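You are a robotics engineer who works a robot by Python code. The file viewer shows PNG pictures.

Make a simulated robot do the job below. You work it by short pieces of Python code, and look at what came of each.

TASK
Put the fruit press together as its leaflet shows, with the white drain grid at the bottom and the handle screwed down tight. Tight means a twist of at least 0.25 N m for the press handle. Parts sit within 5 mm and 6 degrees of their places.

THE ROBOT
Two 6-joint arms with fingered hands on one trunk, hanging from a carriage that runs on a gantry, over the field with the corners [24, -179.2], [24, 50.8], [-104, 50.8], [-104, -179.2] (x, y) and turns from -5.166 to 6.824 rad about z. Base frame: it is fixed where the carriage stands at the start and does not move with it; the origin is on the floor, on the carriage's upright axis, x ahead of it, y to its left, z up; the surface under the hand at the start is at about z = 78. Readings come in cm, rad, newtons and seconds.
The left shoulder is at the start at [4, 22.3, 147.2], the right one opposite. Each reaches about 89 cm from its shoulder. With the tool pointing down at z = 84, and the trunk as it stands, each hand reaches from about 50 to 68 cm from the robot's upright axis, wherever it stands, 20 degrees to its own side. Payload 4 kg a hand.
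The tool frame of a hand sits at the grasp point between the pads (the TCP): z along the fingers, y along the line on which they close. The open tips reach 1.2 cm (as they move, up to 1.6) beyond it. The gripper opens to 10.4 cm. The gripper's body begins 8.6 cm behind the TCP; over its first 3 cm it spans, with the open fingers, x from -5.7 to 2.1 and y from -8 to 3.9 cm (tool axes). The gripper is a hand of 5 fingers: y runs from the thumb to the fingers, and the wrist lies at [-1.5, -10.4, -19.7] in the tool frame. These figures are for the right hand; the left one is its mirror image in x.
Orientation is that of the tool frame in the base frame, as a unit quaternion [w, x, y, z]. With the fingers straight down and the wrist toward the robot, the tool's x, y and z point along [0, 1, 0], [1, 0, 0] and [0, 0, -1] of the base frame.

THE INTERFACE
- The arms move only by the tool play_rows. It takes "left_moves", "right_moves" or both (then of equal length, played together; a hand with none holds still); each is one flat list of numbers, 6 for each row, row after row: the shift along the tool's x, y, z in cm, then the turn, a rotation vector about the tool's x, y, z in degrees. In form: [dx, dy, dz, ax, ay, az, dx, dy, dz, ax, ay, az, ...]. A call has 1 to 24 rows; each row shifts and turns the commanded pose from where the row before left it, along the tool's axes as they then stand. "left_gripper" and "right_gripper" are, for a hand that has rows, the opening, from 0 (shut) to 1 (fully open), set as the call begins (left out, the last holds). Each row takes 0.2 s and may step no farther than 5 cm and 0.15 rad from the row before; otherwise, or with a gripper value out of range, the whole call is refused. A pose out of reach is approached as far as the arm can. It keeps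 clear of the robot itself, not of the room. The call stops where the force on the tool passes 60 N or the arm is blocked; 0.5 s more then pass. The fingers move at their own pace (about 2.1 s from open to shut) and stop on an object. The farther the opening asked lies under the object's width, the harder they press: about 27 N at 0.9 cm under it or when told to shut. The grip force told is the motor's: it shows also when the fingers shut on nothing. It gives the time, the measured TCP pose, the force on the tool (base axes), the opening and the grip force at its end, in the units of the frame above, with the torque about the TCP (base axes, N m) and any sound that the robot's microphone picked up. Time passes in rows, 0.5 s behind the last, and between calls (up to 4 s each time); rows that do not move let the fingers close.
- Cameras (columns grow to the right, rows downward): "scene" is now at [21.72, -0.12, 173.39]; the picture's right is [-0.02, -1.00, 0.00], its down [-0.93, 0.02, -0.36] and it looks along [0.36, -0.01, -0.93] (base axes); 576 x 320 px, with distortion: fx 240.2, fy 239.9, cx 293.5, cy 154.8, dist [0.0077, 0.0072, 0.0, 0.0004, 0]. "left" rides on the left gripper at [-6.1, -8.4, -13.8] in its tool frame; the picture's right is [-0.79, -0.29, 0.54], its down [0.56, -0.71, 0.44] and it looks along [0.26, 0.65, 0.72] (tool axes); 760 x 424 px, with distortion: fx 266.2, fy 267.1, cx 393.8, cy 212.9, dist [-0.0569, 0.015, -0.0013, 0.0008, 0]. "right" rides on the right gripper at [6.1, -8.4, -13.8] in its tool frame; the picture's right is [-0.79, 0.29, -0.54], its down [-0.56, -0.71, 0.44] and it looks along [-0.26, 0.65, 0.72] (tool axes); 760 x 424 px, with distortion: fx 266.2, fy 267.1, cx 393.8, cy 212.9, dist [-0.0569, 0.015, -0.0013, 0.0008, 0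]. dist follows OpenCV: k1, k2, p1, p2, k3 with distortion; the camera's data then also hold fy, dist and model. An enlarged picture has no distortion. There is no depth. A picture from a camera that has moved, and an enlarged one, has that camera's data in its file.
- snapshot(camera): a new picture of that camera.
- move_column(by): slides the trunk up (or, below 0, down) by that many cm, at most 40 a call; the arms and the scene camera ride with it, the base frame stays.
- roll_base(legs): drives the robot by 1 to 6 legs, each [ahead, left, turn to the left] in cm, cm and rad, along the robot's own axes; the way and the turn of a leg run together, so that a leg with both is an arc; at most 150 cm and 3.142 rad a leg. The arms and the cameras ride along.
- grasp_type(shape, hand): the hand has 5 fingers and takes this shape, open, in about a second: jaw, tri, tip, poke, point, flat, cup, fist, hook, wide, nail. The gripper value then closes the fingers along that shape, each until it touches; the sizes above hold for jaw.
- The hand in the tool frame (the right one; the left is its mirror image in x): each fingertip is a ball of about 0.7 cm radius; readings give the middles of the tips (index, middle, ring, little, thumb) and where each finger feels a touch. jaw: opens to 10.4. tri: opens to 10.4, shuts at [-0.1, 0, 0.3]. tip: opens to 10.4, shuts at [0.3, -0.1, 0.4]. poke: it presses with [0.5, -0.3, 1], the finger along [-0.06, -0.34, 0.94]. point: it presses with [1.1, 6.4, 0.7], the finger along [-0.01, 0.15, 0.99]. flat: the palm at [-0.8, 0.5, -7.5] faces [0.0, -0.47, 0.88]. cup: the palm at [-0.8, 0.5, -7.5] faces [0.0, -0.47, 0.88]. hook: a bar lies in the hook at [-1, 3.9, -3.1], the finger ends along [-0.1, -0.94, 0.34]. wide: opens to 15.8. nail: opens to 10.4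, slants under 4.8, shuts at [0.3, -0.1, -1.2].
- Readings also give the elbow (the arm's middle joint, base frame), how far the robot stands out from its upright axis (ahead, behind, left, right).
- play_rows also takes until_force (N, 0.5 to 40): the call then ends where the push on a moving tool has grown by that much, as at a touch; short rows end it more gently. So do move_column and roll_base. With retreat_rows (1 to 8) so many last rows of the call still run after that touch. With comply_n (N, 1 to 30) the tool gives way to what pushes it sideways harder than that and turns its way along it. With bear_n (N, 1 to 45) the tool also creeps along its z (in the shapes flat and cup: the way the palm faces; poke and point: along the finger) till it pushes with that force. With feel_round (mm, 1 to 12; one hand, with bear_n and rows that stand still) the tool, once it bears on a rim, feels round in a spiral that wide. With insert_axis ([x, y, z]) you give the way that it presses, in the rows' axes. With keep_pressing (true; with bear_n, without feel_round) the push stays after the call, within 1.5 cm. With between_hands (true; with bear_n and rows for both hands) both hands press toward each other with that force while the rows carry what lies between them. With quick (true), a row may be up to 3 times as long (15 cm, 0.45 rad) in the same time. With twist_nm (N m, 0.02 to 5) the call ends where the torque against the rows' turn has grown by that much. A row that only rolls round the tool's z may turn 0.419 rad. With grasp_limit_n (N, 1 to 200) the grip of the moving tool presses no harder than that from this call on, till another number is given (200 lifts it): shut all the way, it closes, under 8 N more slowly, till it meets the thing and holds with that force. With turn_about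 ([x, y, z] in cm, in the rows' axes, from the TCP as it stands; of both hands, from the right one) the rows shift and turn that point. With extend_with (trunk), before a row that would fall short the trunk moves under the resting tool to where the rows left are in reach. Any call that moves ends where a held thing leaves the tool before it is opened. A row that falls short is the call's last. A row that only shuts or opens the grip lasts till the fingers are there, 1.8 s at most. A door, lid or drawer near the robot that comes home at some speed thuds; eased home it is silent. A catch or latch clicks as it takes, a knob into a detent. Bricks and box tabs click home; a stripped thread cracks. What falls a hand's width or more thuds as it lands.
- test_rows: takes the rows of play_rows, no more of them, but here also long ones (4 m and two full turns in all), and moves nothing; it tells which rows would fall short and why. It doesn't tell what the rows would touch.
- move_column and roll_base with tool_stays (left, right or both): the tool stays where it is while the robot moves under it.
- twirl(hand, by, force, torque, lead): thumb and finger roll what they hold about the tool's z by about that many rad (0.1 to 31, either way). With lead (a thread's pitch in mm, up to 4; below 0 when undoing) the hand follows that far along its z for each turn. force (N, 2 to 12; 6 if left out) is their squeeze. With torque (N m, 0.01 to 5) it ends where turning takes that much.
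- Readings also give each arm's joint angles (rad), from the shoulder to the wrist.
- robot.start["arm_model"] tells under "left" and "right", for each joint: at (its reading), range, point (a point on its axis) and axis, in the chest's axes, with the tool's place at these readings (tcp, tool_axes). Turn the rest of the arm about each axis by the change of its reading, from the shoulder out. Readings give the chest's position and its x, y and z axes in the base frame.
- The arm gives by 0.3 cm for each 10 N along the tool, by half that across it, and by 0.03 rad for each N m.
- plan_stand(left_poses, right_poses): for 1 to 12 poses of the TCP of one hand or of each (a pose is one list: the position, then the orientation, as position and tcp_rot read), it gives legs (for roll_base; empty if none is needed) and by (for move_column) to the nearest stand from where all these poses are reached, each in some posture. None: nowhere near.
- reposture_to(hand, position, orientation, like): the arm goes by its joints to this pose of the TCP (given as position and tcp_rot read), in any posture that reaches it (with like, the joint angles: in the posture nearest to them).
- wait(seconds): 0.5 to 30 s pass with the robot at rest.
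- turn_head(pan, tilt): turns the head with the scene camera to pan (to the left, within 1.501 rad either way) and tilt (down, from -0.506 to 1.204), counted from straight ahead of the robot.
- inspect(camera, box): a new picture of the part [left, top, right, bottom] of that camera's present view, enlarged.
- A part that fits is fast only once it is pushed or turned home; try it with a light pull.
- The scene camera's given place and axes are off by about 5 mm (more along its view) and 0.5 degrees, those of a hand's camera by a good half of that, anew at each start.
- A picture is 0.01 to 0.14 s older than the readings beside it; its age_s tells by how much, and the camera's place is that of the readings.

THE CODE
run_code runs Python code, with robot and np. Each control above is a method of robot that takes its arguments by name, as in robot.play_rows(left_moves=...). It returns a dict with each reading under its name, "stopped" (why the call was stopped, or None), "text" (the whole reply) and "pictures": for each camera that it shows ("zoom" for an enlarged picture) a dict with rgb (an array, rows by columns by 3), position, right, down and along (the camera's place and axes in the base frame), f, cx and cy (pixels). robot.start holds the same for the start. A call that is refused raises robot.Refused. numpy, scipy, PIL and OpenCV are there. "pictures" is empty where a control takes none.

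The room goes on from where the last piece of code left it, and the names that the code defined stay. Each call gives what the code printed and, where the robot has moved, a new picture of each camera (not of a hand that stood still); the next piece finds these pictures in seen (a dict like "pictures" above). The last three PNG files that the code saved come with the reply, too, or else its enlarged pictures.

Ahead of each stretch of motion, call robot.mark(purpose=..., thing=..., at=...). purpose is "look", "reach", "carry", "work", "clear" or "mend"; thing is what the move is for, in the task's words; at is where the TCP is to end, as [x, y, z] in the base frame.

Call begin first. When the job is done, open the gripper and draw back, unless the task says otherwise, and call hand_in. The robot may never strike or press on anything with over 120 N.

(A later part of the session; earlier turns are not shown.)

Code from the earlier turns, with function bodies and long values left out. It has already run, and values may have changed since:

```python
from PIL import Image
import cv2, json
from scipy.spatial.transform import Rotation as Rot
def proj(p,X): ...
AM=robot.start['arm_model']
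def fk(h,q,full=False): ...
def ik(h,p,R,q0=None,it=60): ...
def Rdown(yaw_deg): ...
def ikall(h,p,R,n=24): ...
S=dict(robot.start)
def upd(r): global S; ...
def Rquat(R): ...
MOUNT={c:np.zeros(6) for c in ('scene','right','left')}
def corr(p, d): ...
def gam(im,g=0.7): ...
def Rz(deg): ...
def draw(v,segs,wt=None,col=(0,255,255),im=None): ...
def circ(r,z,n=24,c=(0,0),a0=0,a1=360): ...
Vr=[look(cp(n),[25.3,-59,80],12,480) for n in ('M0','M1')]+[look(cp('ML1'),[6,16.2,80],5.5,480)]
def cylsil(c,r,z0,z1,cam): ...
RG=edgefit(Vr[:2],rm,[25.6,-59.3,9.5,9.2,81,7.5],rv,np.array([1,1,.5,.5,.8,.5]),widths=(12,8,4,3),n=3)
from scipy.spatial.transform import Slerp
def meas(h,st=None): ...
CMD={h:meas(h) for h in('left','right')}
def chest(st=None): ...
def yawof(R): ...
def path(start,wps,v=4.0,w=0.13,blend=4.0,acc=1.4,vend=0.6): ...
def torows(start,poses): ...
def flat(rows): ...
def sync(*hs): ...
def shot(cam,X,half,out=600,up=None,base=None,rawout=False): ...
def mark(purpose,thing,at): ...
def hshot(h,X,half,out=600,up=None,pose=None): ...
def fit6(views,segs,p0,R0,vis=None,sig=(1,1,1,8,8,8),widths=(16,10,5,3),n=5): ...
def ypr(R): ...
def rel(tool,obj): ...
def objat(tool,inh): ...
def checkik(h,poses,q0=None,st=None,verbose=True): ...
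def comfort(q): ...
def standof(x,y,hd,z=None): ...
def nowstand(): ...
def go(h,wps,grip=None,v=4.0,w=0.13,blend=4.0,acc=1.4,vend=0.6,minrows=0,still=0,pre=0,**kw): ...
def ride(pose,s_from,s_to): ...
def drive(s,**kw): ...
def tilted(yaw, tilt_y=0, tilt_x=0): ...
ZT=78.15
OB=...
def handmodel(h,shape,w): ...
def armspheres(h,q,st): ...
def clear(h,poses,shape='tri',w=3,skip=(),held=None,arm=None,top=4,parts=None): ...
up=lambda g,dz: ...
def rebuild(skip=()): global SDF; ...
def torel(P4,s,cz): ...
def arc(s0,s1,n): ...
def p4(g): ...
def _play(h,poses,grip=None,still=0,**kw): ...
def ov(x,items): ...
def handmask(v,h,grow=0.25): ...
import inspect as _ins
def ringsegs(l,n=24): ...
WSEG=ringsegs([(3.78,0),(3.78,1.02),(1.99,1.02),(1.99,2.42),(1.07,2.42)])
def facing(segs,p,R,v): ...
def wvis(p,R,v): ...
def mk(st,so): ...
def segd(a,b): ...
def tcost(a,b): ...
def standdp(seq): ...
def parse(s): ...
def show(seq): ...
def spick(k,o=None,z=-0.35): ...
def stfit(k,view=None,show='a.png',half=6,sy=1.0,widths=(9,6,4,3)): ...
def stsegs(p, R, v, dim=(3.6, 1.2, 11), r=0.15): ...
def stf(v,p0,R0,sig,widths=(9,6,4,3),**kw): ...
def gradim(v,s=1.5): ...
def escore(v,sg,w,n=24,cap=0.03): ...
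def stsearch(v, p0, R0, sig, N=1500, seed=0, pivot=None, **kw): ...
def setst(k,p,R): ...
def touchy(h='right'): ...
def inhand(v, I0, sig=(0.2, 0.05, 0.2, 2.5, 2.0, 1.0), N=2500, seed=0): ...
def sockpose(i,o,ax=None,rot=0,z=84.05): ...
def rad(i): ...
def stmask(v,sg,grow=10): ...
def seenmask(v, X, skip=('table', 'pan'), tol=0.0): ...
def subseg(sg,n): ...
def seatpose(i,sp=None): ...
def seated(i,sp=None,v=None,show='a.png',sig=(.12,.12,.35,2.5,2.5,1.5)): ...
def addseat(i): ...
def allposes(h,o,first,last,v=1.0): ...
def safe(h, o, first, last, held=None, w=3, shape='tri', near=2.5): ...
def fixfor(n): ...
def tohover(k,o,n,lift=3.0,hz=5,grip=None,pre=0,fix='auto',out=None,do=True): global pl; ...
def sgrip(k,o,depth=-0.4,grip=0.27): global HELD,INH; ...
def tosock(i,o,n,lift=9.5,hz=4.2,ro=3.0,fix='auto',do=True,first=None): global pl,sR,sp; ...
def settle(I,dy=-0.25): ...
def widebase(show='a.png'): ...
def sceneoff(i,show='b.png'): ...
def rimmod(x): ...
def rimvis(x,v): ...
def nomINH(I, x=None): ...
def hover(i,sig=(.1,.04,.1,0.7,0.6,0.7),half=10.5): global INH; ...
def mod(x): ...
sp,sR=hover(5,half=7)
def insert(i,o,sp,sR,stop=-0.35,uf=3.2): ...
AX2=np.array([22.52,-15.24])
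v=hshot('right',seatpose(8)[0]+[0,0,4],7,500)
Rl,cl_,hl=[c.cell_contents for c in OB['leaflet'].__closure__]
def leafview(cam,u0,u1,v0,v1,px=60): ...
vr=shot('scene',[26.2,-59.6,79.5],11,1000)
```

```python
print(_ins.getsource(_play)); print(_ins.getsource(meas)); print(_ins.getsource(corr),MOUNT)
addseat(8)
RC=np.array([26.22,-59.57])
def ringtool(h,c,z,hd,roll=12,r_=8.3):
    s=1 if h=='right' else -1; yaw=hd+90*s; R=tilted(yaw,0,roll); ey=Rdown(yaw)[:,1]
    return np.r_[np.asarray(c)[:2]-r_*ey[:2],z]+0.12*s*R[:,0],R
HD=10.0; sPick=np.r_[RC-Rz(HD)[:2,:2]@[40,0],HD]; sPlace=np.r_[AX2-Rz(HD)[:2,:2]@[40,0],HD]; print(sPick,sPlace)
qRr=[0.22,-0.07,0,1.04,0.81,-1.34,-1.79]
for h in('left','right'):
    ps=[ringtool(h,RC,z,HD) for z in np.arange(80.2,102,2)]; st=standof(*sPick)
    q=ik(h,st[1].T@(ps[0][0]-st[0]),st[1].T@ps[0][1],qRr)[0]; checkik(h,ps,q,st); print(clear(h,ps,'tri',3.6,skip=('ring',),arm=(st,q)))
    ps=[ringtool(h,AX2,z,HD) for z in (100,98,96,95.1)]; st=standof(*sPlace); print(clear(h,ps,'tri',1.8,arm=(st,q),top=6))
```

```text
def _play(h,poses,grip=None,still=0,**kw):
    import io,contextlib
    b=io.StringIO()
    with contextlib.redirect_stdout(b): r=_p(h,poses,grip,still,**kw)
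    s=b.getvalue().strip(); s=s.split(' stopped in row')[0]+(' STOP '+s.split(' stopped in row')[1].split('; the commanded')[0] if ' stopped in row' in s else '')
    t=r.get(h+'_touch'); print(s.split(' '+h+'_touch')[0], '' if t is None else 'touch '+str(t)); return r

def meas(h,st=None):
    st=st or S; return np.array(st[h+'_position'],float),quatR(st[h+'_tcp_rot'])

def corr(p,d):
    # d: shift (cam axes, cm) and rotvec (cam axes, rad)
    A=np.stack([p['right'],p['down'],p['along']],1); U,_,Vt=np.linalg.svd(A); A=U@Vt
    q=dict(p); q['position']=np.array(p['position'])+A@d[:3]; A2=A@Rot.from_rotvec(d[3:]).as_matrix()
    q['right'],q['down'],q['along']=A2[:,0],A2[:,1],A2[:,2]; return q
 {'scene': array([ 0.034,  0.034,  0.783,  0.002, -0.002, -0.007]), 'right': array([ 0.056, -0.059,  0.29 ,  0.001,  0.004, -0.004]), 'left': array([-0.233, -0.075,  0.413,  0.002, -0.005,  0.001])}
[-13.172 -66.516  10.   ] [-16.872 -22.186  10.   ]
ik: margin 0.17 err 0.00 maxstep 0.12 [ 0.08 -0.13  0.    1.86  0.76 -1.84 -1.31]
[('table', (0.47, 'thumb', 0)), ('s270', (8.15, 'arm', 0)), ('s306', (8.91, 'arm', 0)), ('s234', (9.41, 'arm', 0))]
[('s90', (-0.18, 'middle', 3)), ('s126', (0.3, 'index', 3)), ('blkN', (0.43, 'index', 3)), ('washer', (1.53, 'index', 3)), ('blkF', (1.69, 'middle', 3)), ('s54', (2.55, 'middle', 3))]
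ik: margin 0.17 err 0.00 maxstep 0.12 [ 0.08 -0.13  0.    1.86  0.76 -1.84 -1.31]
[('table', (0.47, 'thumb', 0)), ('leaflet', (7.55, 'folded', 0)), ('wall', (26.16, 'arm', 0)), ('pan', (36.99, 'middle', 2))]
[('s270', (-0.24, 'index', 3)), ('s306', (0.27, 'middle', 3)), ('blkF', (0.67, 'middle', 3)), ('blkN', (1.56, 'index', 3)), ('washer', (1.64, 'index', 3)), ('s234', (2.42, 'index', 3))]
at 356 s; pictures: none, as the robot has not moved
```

```python
c0=CMD['right']; s0=nowstand(); gR=ringtool('right',RC,80.17,HD); print(gR[0],s0)
for relxy in((42,-48),(40,-52),(44,-44)):
    E=np.r_[s0[:2]+Rz(s0[2])[:2,:2]@relxy,99.0]; Re=tilted(s0[2]+90,0,12)
    wps=[(c0[0]+[0.3,-0.4,3.2],c0[1]),((c0[0]+E)/2*[1,1,0]+[0,0,100],tilted(22,0,6)),(E,Re)]
    ps=path(c0,wps,v=2,w=.07,blend=4); print(E.round(1),end=' '); mg,e,q=checkik('right',ps); print(clear('right',ps[3:],'tri',1.8,arm=(chest(),np.array(S['right_joint angles']))))
    s1=np.r_[gR[0][:2]-Rz(HD)[:2,:2]@relxy,HD]; print(' s1',s1.round(1))
    G=(np.r_[gR[0][:2],99.],gR[1]); out=[]
    for s in arc(s1,sPick,8):
        st=standof(*s); q,e,mg=ik('right',st[1].T@(G[0]-st[0]),st[1].T@G[1],q); out.append((round(mg,2),round(e,2)))
    print(' ',[(float(a),float(b)) for a,b in out])
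```

```text
[ 27.543 -67.765  80.17 ] [-20.29    6.43   11.555]
[ 30.5 -32.2  99. ] ik: margin 0.18 err 0.00 maxstep 0.14 [ 0.45  0.71  0.    0.93  1.43 -1.83 -1.89]
[('s306', (3.01, 'thumb', 0)), ('blkF', (3.54, 'thumb', 0)), ('s270', (3.73, 'thumb', 1)), ('washer', (4.11, 'thumb', 0))]
 s1 [-22.2 -27.8  10. ]
  [(0.18, 0.0), (0.27, 0.0), (0.33, 0.0), (0.35, 0.0), (0.33, 0.0), (0.28, 0.0), (0.23, 0.0), (0.2, 0.01)]
[ 29.3 -36.5  99. ] ik: margin 0.14 err 0.01 maxstep 0.17 [ 0.52  0.75  0.    0.74  1.39 -1.87 -2.04]
[('s306', (3.01, 'thumb', 0)), ('blkF', (3.62, 'thumb', 0)), ('s270', (3.64, 'thumb', 1)), ('washer', (4.26, 'thumb', 0))]
 s1 [-20.9 -23.5  10. ]
  [(0.14, 0.01), (0.25, 0.01), (0.33, 0.0), (0.37, 0.0), (0.35, 0.0), (0.3, 0.0), (0.24, 0.0), (0.2, 0.01)]
[ 31.6 -27.9  99. ] ik: margin 0.21 err 0.00 maxstep 0.12 [ 0.42  0.65  0.    1.04  1.42 -1.8  -1.79]
[('s306', (3.01, 'thumb', 0)), ('blkF', (3.48, 'thumb', 0)), ('s270', (3.86, 'thumb', 2)), ('washer', (3.96, 'thumb', 0))]
 s1 [-23.4 -32.1  10. ]
  [(0.21, 0.0), (0.27, 0.0), (0.31, 0.0), (0.32, 0.0), (0.31, 0.0), (0.27, 0.0), (0.23, 0.01), (0.2, 0.0)]
at 356 s; pictures: none, as the robot has not moved
```

```python
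relxy=(42,-48); E=np.r_[s0[:2]+Rz(s0[2])[:2,:2]@relxy,99.0]; Re=tilted(s0[2]+90,0,12)
wps=[(c0[0]+[0.3,-0.4,3.2],c0[1]),((c0[0]+E)/2*[1,1,0]+[0,0,100],tilted(22,0,6)),(E,Re)]
mark('reach','grey ring',gR[0])
r=go('right',wps,grip=0.16,pre=3,v=3.5,w=0.145,acc=2.2,blend=4)
VS1=shot('scene',np.r_[AX2,91],12,1000); VS1['mask']&=handmask(VS1,'right')
sgs=np.vstack([(lambda p,R:stsegs(p,R,VS1)[0]@R.T+p)(*seatpose(i)) for i in range(10)]); sgs=sgs[sgs[:,:,2].min(1)>94]
Image.fromarray(gam(draw(VS1,sgs),.6)).save('a.png')
```

```text
[r t=361.9] p=[ 30.43 -32.26  99.02] err=[-0.04 -0.08  0.02] rot=[ 0.01 -0.16 -0.15] yaw=101.4 F=[-0.5, -1.4, -0.3] T=[-0.01, -0.03, 0.01] w=1.88 gf=0.0
at 362 s; pictures: scene, right, a.png
```

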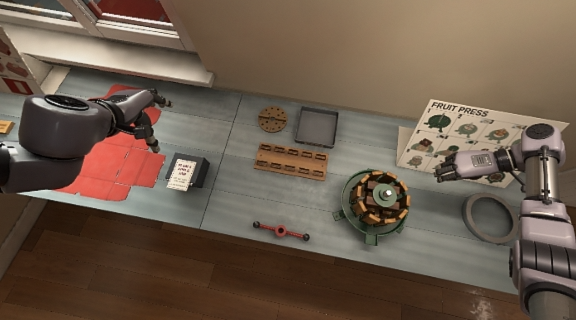

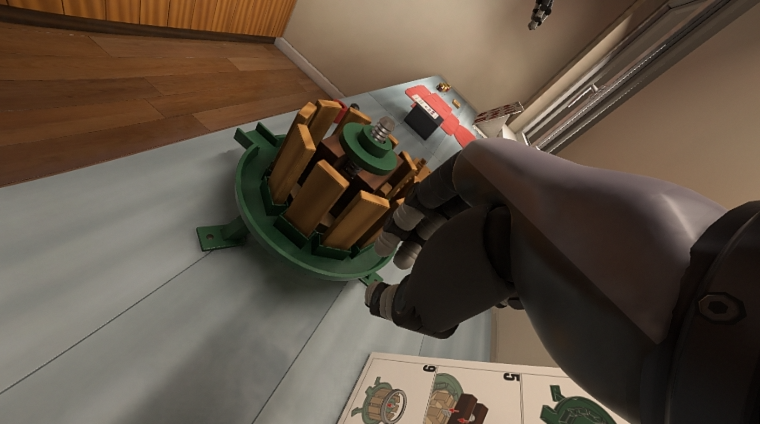

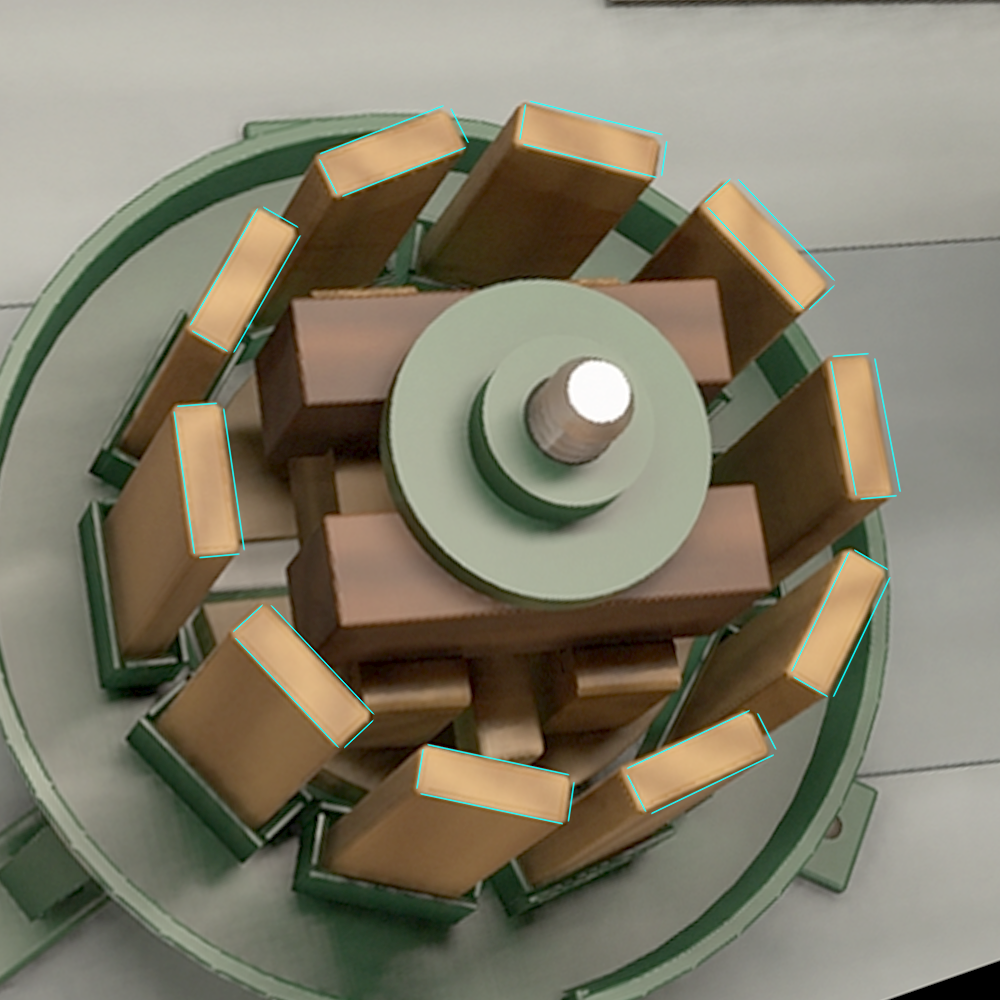

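```python
vh=hshot('right',np.r_[AX2,95.5],7.5,1000,up=[0,0,1.]); vh['mask']&=handmask(vh,'right'); vs2=shot('scene',np.r_[AX2,96],6,700)
wp,wR=fit6([vh,vs2],WSEG,np.r_[AX2,94.75],np.eye(3),lambda p,R,v:wvis(p,R,v)*np.r_[np.ones(96),np.zeros(24)],sig=(.3,.3,.4,1,1,.01),widths=(12,8,5,3)); print(wp,ypr(wR))
TOPC=circ(0.68,0,16,np.zeros(2)); rp_,_=fit6([vh,vs2],TOPC,np.r_[AX2,99.75],np.eye(3),sig=(.3,.3,.4,.01,.01,.01),widths=(12,8,5,3)); print('rod top',rp_)
Image.fromarray(gam(draw(vh,TOPC+rp_,im=draw(vh,(WSEG@wR.T+wp)[wvis(wp,wR,vh)>0][:-24])),.6)).save('a.png')
```

```text
[ 22.638 -15.196  94.817] [ 0.01 -2.    0.34]
rod top [ 22.459 -15.134  99.666]
at 362 s; pictures: a.png
```

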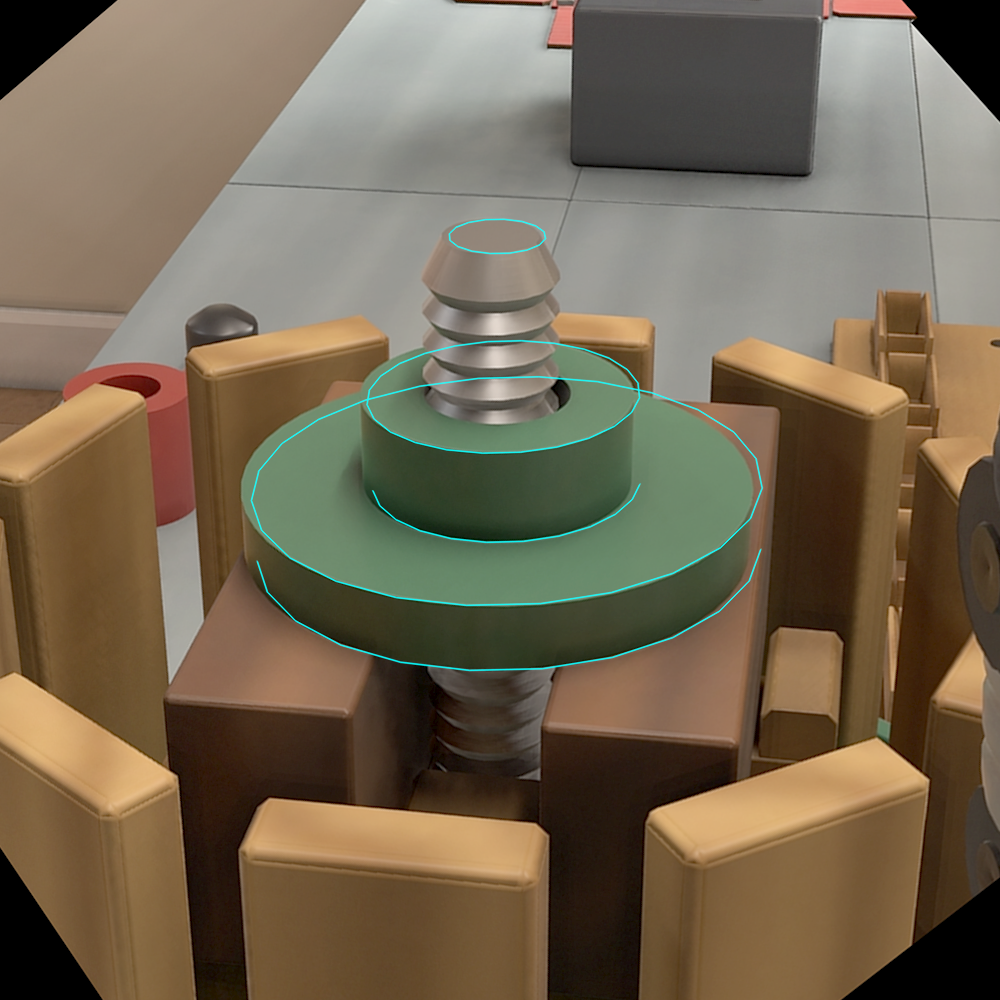

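```python
s0=nowstand(); rl=torel(p4(CMD['right']),s0,147.2); s1=np.r_[gR[0][:2]-Rz(HD)[:2,:2]@rl[:2],HD]; print(rl,s1)
q=np.array(S['right_joint angles']); ql=np.array(S['left_joint angles'])
for h,qq in(('right',q),('left',ql)):
    print(h,min([clear(h,[ride(CMD[h],s0,s)],'tri',3,arm=(standof(*s),qq),top=1)[0] for s in list(arc(s0,s1,8))+(list(arc(s1,sPick,8)) if h=='left' else [])],key=lambda kv:kv[1][0]))
mark('reach','grey ring',gR[0])
r=drive(s1)
if not r['stopped']: r=drive(sPick,tool_stays='right')
print(meas('right')[0],yawof(meas('right')[1]),S['right_joint angles'])
```

```text
[ 41.991 -48.037 -48.19   89.942] [-22.151 -27.749  10.   ]
right ('s306', (7.83, 'index', 0))
left ('rod', (21.85, 'thumb', 0))
stand [-22.07 -27.75  10.07] wanted [-22.15 -27.75  10.  ] None {'left': array([ 21.15,  11.06, 122.59]), 'right': array([ 27.64, -67.67,  99.02])} []
stand [-13.15 -66.7   10.11] wanted [-13.17 -66.52  10.  ] None {'left': array([ 30.08, -27.88, 122.63]), 'right': array([ 27.68, -67.66,  98.95])} []
[ 27.68 -67.66  98.95] 100.0588606707876 [0.08, -0.127, 0.0, 1.826, 0.752, -1.808, -1.337]
at 373 s; pictures: scene, right, left
```

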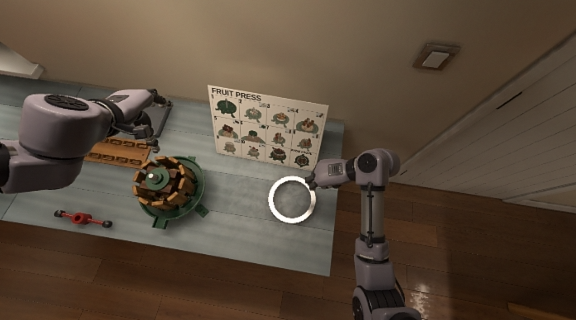

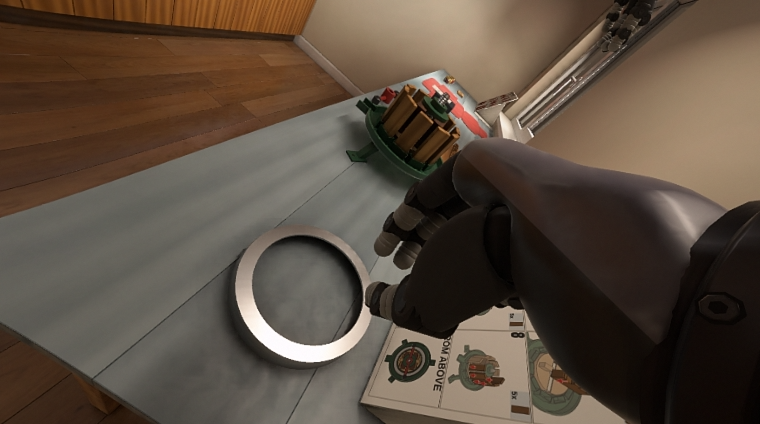

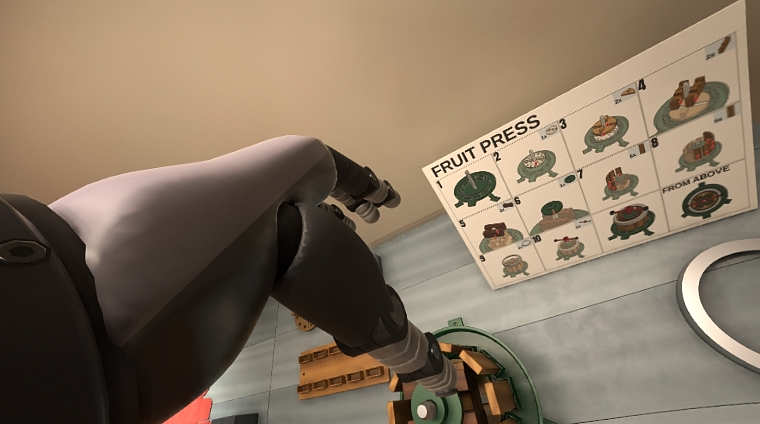

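```python
ql=np.array(S['left_joint angles']); st=chest(); Ar,_=handmodel('right','tri',2); Xr=np.vstack([np.c_[Ar[:,:3]@CMD['right'][1].T+CMD['right'][0],Ar[:,3]],armspheres('right',np.array(S['right_joint angles']),st)])
def jointpath(h,qa,qb,n=25):
    out=[]
    for t in np.linspace(0,1,n):
        q=qa+t*(qb-qa); p,R=fk(h,q); g=(st[0]+st[1]@p,st[1]@R); A_,_=handmodel(h,'tri',10); X=np.vstack([np.c_[A_[:,:3]@g[1].T+g[0],A_[:,3]],armspheres(h,q,st)])
        d={k:(f(X[:,:3])-X[:,3]).min() for k,f in OB.items()}; k=min(d,key=d.get); dr=(np.linalg.norm(X[:,None,:3]-Xr[None,:,:3],axis=2)-X[:,None,3]-Xr[None,:,3]).min()
        out.append((g[0],k,d[k],dr))
    return out
for z,dy,yaw,roll in((99,0,-80,12),(104,6,-70,15),(108,10,-50,15),(108,14,-30,10)):
    g=ringtool('left',RC,z,HD); g=(g[0]+[0,dy,0],tilted(yaw,0,roll))
    q,e,mg=ik('left',st[1].T@(g[0]-st[0]),st[1].T@g[1],[0.08,-0.12,0,1.8,0.5,-1.7,-1.0]); jp=jointpath('left',ql,q)
    print(z,dy,yaw,q.round(2),round(e,2),round(mg,2),'room',min([(round(j[2],1),j[1]) for j in jp]),'other',round(min(j[3] for j in jp),1),'len',round(sum(np.linalg.norm(a[0]-b[0]) for a,b in zip(jp,jp[1:])),1)); print('   ',[j[0].round(0).tolist() for j in jp[::4]])
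```

```text
99 0 -80 [ 0.08 -0.12  0.    1.82  0.76 -1.81 -1.34] 0.0 0.2 room (np.float64(-0.3), 'rod') other 7.0 len 85.8
    [[30.0, -28.0, 123.0], [29.0, -15.0, 124.0], [24.0, -7.0, 119.0], [18.0, -7.0, 110.0], [17.0, -16.0, 101.0], [19.0, -32.0, 96.0], [25.0, -51.0, 99.0]]
104 6 -70 [ 0.04  0.14  0.    2.    1.04 -1.68 -1.06] 0.01 0.32 room (np.float64(4.6), 'rod') other 12.9 len 67.6
    [[30.0, -28.0, 123.0], [29.0, -17.0, 124.0], [24.0, -11.0, 120.0], [20.0, -11.0, 113.0], [18.0, -18.0, 106.0], [20.0, -30.0, 102.0], [25.0, -45.0, 104.0]]
108 10 -50 [-0.07  0.29  0.    2.2   0.98 -1.44 -0.71] 0.0 0.31 room (np.float64(10.5), 'rod') other 18.1 len 49.9
    [[30.0, -28.0, 123.0], [29.0, -20.0, 123.0], [25.0, -16.0, 120.0], [22.0, -16.0, 115.0], [20.0, -21.0, 110.0], [22.0, -30.0, 107.0], [25.0, -41.0, 108.0]]
108 14 -30 [-0.12  0.26  0.    2.26  0.67 -1.38 -0.44] 0.0 0.25 room (np.float64(11.9), 'rod') other 23.0 len 42.7
    [[30.0, -28.0, 123.0], [29.0, -21.0, 123.0], [26.0, -17.0, 121.0], [23.0, -16.0, 116.0], [21.0, -20.0, 112.0], [22.0, -27.0, 108.0], [25.0, -37.0, 108.0]]
at 373 s; pictures: none, as the robot has not moved
```

```python
g=ringtool('left',RC,112,HD); g=(g[0]+[0,11,0],tilted(-45,0,15))
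q,e,mg=ik('left',st[1].T@(g[0]-st[0]),st[1].T@g[1],[0.08,-0.12,0,1.8,0.5,-1.7,-1.0]); jp=jointpath('left',ql,q)
print(q.round(2),round(e,2),round(mg,2),'room',min([(round(j[2],1),j[1]) for j in jp]),'other',round(min(j[3] for j in jp),1))
gLh=ringtool('left',RC,87,HD); ps=path(g,[(gLh[0]+[0,0,10],gLh[1]),gLh],v=2); mg2,e2,_=checkik('left',ps,q); print(clear('left',ps,'tri',8,arm=(st,q)))
if e<.1 and mg>.12 and e2<.1:
    mark('reach','grey ring',ringtool('left',RC,80.2,HD)[0])
    r=upd(robot.grasp_type(shape='tri',hand='left'))
    r=upd(robot.reposture_to(hand='left',position=[float(a) for a in g[0]],orientation=[float(a) for a in Rquat(g[1])],like=[float(a) for a in q]))
    sync('left'); print(r['stopped'],r['time_s'],S['left_position'],S['left_joint angles'],S['left_width'],S['left_fingertips'],chest()[0])
```

```text
[-0.06  0.36  0.    2.31  0.96 -1.43 -0.53] 0.0 0.21 room (np.float64(14.0), 'rod') other 20.4
ik: margin 0.23 err 0.00 maxstep 0.09 [ 0.12 -0.09  0.    1.4   0.77 -1.52 -1.61]
[('ring', (5.46, 'thumb', 15)), ('table', (6.81, 'thumb', 15)), ('s270', (10.46, 'arm', 15)), ('s306', (11.07, 'arm', 15))]
None 378.0 [24.7, -40.53, 112.11] [-0.058, 0.354, 0.0, 2.311, 0.956, -1.429, -0.527] 10.39 [[-1.11, 5.78, 0.32], [0.98, 5.86, 0.47], [2.64, -0.73, -5.47], [4.25, -0.96, -6.2], [-0.01, -6.02, 0.18]] [-13.14 -66.72 147.33]
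at 378 s; pictures: scene, left
```

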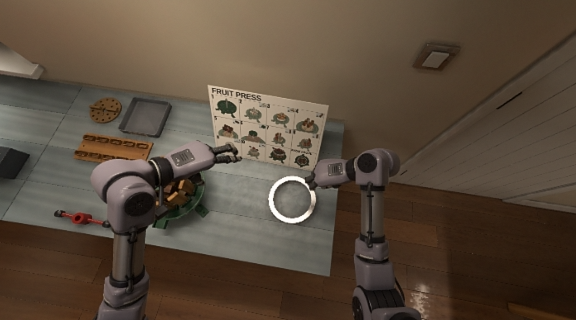

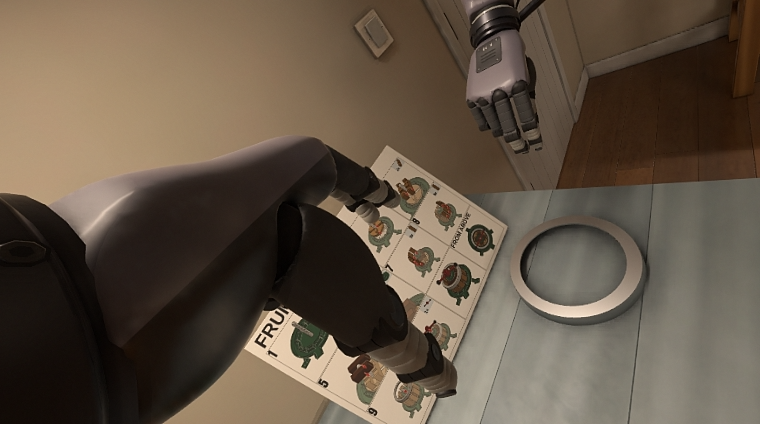

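```python
def play2(PL,PR,gl=None,gr=None,still=0,pre=0,**kw):
    P={'left':[CMD['left']]*pre+list(PL),'right':[CMD['right']]*pre+list(PR)}; a={}
    for h,g in(('left',gl),('right',gr)):
        rows=torows(CMD[h],P[h]) if len(P[h]) else np.zeros((0,6)); rows=np.vstack([rows,np.zeros((still,6))]); assert len(rows)<=24; a[h+'_moves']=flat(rows)
        if g is not None: a[h+'_gripper']=float(g)
    r=upd(robot.play_rows(**a,**kw))
    for h in P:
        p,R=meas(h); want=P[h][-1] if P[h] else CMD[h]; e=p-want[0]; er=Rot.from_matrix(R@want[1].T).as_rotvec(); F=np.linalg.norm(r[h+'_contact_force'])
        CMD[h]=(p,R) if r['stopped'] or 'bear_n' in kw or np.linalg.norm(e)>.6 else ((want[0]+.5*e,Rot.from_rotvec(.5*er).as_matrix()@want[1]) if F<3 else want)
        print(f"[{h[0]} t={r['time_s']}] p={p.round(2)} err={e.round(2)} rot={np.degrees(er).round(1)} F={r[h+'_contact_force']} T={r[h+'_torque']} w={r[h+'_width']} gf={r[h+'_gripper_force']} touch={r.get(h+'_touch')}")
    if r['stopped']: print('STOP',r['stopped'])
    return r
def resample(ps,n):
    if len(ps)==n+1: return ps[1:]
    t=np.linspace(0,1,len(ps)); tt=np.arange(1,n+1)/n; P_=np.array([p for p,_ in ps]); sl=Slerp(t,Rot.from_matrix(np.array([R for _,R in ps])))
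    return [(np.array([np.interp(u,t,P_[:,j]) for j in range(3)]),sl(u).as_matrix()) for u in tt]
def go2(WL,WR,gl=None,gr=None,v=3.5,w=0.13,blend=4,acc=1.4,vend=0.5,pre=0,still=0,**kw):
    a=path(CMD['left'],WL,v,w,blend,acc,vend); b=path(CMD['right'],WR,v,w,blend,acc,vend); n=max(len(a),len(b))
    a=resample([CMD['left']]+a,n); b=resample([CMD['right']]+b,n)
    for h,ps in(('left',a),('right',b)):
        if checkik(h,ps,verbose=False)[1]>.3: raise Exception('IK '+h)
    return play2(a,b,gl,gr,still,pre,**kw)
RSEG=ringsegs([(9.32,0),(9.05,2.4),(7.36,2.4)],36)
def rvis(p,R,v): return np.r_[facing(RSEG,p,R,v)[:36],np.ones(72)]
def ringfit(p0,R0=np.eye(3),cams=('left','right','scene'),sig=(.5,.5,.1,.05,.05,.01),show='a.png',joint=True,widths=(12,8,5,3)):
    vs=[]; ims=[]
    for c in cams:
        v=shot('scene',p0+[0,0,1.5],10.5,700) if c=='scene' else hshot(c,p0+[0,0,1.5],11.5,700)
        v['mask']&=handmask(v,'left')&handmask(v,'right') if c=='scene' else handmask(v,c)
        p,R=fit6([v],RSEG,p0,R0,rvis,sig=sig,widths=widths,n=3); print(c,p.round(2),ypr(R)[1:]); vs.append(v); ims.append(ov(v,[(RSEG,rvis,(p,R))]))
    if show: Image.fromarray(np.hstack(ims)).resize((600*len(ims),600)).save(show)
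    return vs
ringfit(np.r_[RC,ZT],show=None)
hL,hR=ringtool('left',RC,84.5,HD),ringtool('right',RC,84.5,HD)
mark('reach','grey ring',ringtool('right',RC,80.2,HD)[0])
r=go2([(hL[0]+[0,0.5,11],hL[1]),hL],[hR],gl=0.36,gr=0.36,blend=6)
VR_=ringfit(np.r_[RC,ZT])
```

```text
left [ 26.04 -59.54  78.17] [ 0.01 -0.02]
right [ 26.07 -59.48  78.01] [-0.01 -0.01]
scene [ 26.17 -59.58  77.95] [ 0.01 -0.  ]
[l t=380.7] p=[ 24.6  -51.2   84.32] err=[-0.06  0.22 -0.18] rot=[ 0.1 -0.1 -0.1] F=[-0.8, -0.8, -0.1] T=[0.04, 0.06, 0.0] w=3.74 gf=0.1 touch=None
[r t=380.7] p=[ 27.54 -67.72  84.56] err=[-0.    0.04  0.06] rot=[ 0.1  0.  -0.1] F=[-0.3, -1.0, 0.5] T=[-0.02, 0.01, -0.02] w=3.79 gf=0.1 touch=None
left [ 26.15 -59.65  78.22] [-0.01  0.02]
right [ 26.06 -59.42  77.98] [-0.01 -0.07]
scene [ 26.18 -59.57  77.98] [ 0.01 -0.  ]
at 381 s; pictures: scene, right, left, a.png
```

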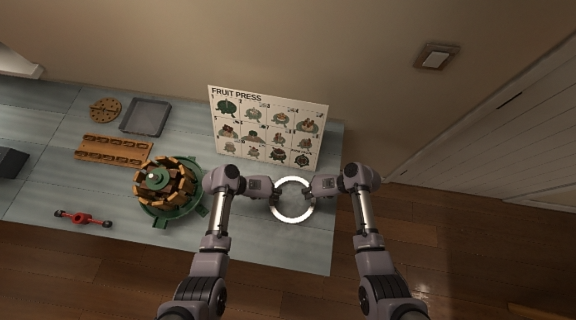

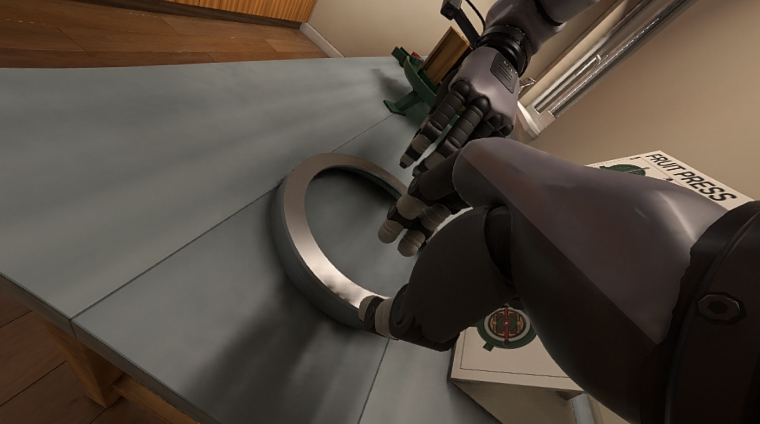

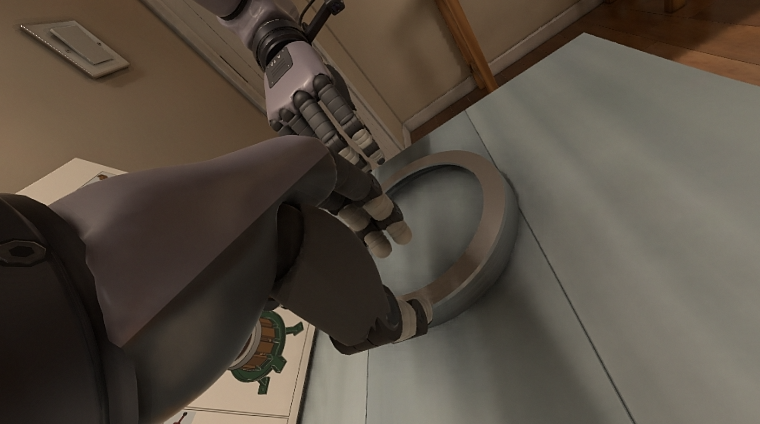

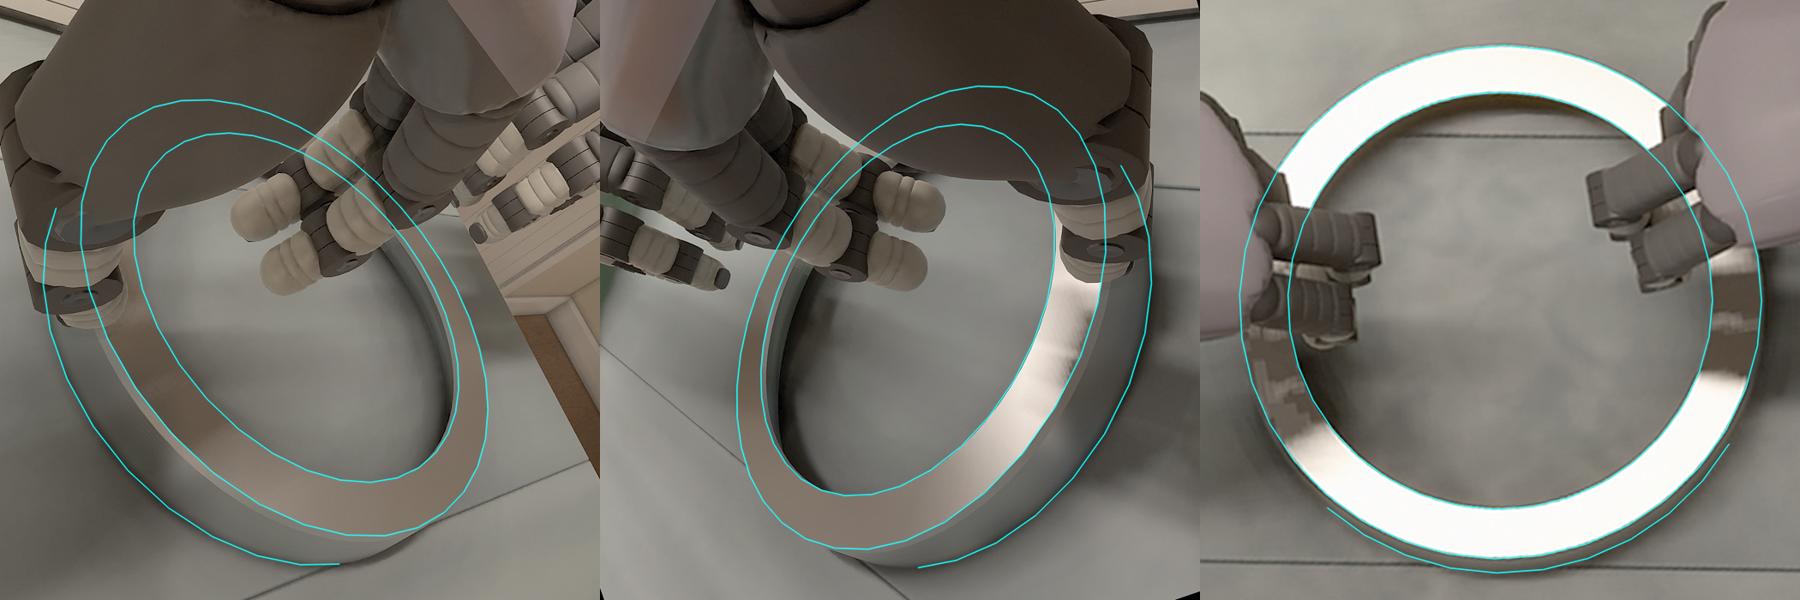

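```python
gL,gR=ringtool('left',[26.13,-59.6],80.16,HD),ringtool('right',[26.1,-59.5],80.08,HD)
mark('reach','grey ring',gR[0])
r=go2([gL],[gR],v=1.0,vend=0.3,until_force=5)
if not r['stopped']:
    r=play2([],[],gl=0.0,gr=0.0,still=1,grasp_limit_n=18)
    print(S['left_fingertips'],S['right_fingertips'])
VR_=ringfit(np.array([26.12,-59.55,ZT]),sig=(.3,.3,.2,1,1,.01))
```

```text
[l t=382.9] p=[ 24.46 -51.38  80.11] err=[-0.11  0.07 -0.05] rot=[ 0.1 -0.1 -0.1] F=[0.0, 0.4, 0.8] T=[-0.02, -0.01, 0.0] w=3.74 gf=0.1 touch=None
[r t=382.9] p=[ 27.42 -67.89  80.21] err=[-0.   -0.2   0.13] rot=[ 0.1  0.  -0.1] F=[-0.3, -0.1, -0.4] T=[-0.03, 0.0, -0.02] w=3.79 gf=0.1 touch=None
[l t=385.0] p=[ 24.44 -51.34  80.09] err=[-0.08  0.07 -0.04] rot=[ 0.2 -0.  -0. ] F=[1.2, -0.4, 0.6] T=[0.06, 0.01, 0.06] w=1.74 gf=18.1 touch=[[-0.75, 1.16, 0.18], [0.94, 1.08, 0.34], None, None, [0.05, -0.78, 0.3]]
[r t=385.0] p=[ 27.39 -67.85  80.22] err=[-0.03 -0.06  0.08] rot=[-0.1 -0.  -0. ] F=[-0.9, 1.4, -0.4] T=[-0.06, -0.01, 0.0] w=1.41 gf=17.7 touch=[[0.71, 0.99, 0.24], [-1.12, 1.0, 0.36], None, None, [-0.09, -0.77, 0.37]]
[[-0.7, 1.65, 0.41], [0.97, 1.59, 0.24], [2.64, -0.8, -6.0], [4.21, -1.0, -6.48], [0.07, -1.19, 0.19]] [[0.77, 1.41, 0.47], [-1.06, 1.35, 0.43], [-2.61, -0.67, -6.16], [-4.21, -0.98, -6.64], [0.04, -1.34, 0.2]]
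left [ 26.2  -59.85  78.02] [-0.15  0.17]
right [ 26.04 -59.3   77.94] [ 0.05 -0.53]
scene [ 26.13 -59.58  78.05] [ 0.06 -0.17]
at 385 s; pictures: scene, right, left, a.png
```

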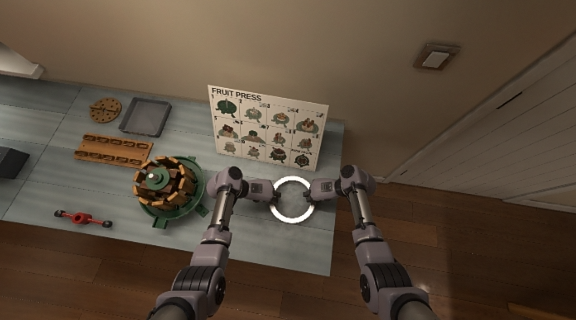

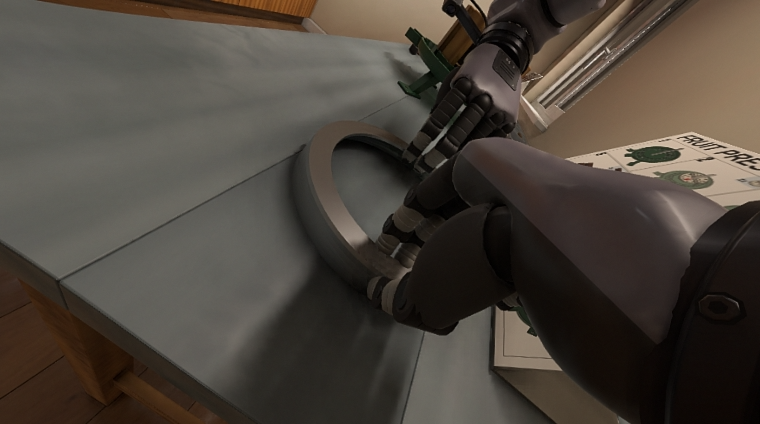

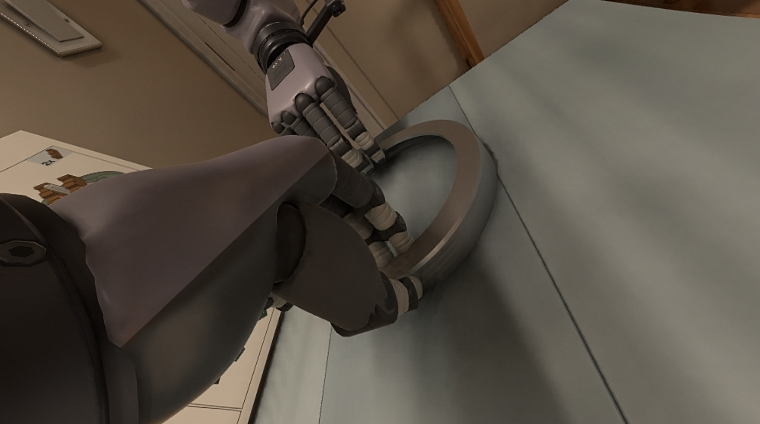

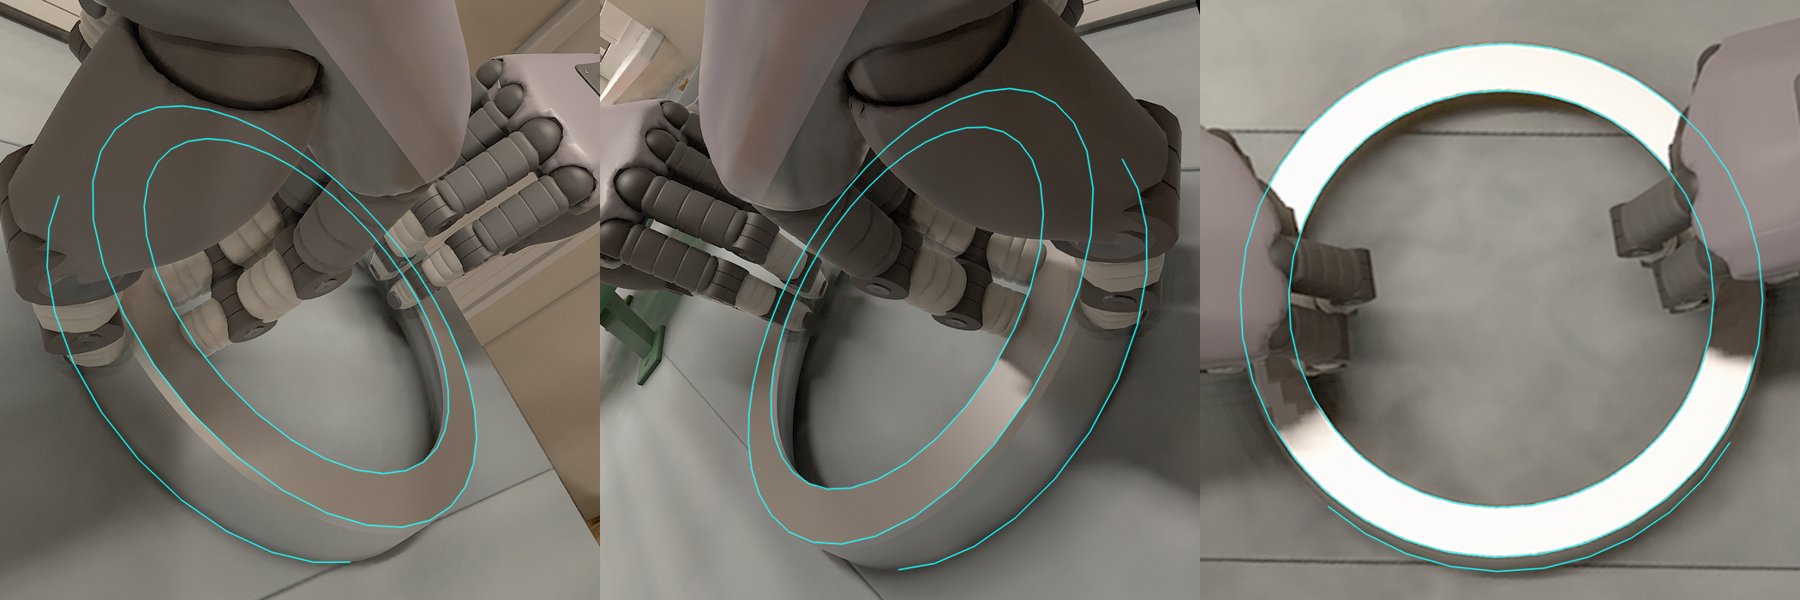

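```python
RING0=(np.array([26.13,-59.57,78.1]),np.eye(3)); IRG={h:rel(CMD[h],RING0) for h in CMD}
del OB['ring']; rebuild()
for h in CMD: checkik(h,[up(CMD[h],d) for d in range(0,25,2)])
mark('carry','grey ring',ringtool('right',AX2,95.0,HD)[0])
r=go2([up(CMD['left'],23.3)],[up(CMD['right'],23.3)],v=2.6,acc=0.6,vend=0.3)
def ringnow(): 
    o=[objat(CMD[h],IRG[h]) for h in CMD]; return (o[0][0]+o[1][0])/2,Rot.from_matrix(np.array([o[0][1],o[1][1]])).mean().as_matrix()
print(ringnow()[0]); VR_=ringfit(*ringnow(),sig=(.3,.3,.3,3,3,.01),widths=(16,10,5,3))
```

```text
ik: margin 0.08 err 0.00 maxstep 0.12 [ 0.1  -0.14  0.    1.97  0.78 -1.93 -1.22]
ik: margin 0.08 err 0.00 maxstep 0.12 [ 0.1  -0.14  0.    1.97  0.77 -1.93 -1.22]
[l t=388.3] p=[ 24.5  -51.27 103.42] err=[0.02 0.11 0.01] rot=[ 0.2  0.1 -0. ] F=[0.1, 2.3, -2.0] T=[0.05, 0.05, -0.03] w=1.54 gf=17.4 touch=[[-0.72, 1.08, 0.23], [1.07, 1.1, 0.3], None, None, [-0.05, -0.84, 0.46]]
[r t=388.3] p=[ 27.38 -67.88 103.4 ] err=[-0.03 -0.06 -0.08] rot=[-0.3 -0.   0.1] F=[-0.2, -1.9, -1.8] T=[-0.08, 0.0, 0.01] w=1.31 gf=17.9 touch=[[0.73, 0.97, 0.3], [-1.08, 0.93, 0.28], None, None, [-0.07, -0.81, 0.36]]
[ 26.12  -59.588 101.37 ]
left [ 26.17 -59.79 101.24] [-0.19  0.17]
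right [ 26.05 -59.32 101.1 ] [ 0.1  -0.63]
scene [ 26.21 -59.52 101.16] [-0.31 -0.25]
at 388 s; pictures: scene, right, left, a.png
```

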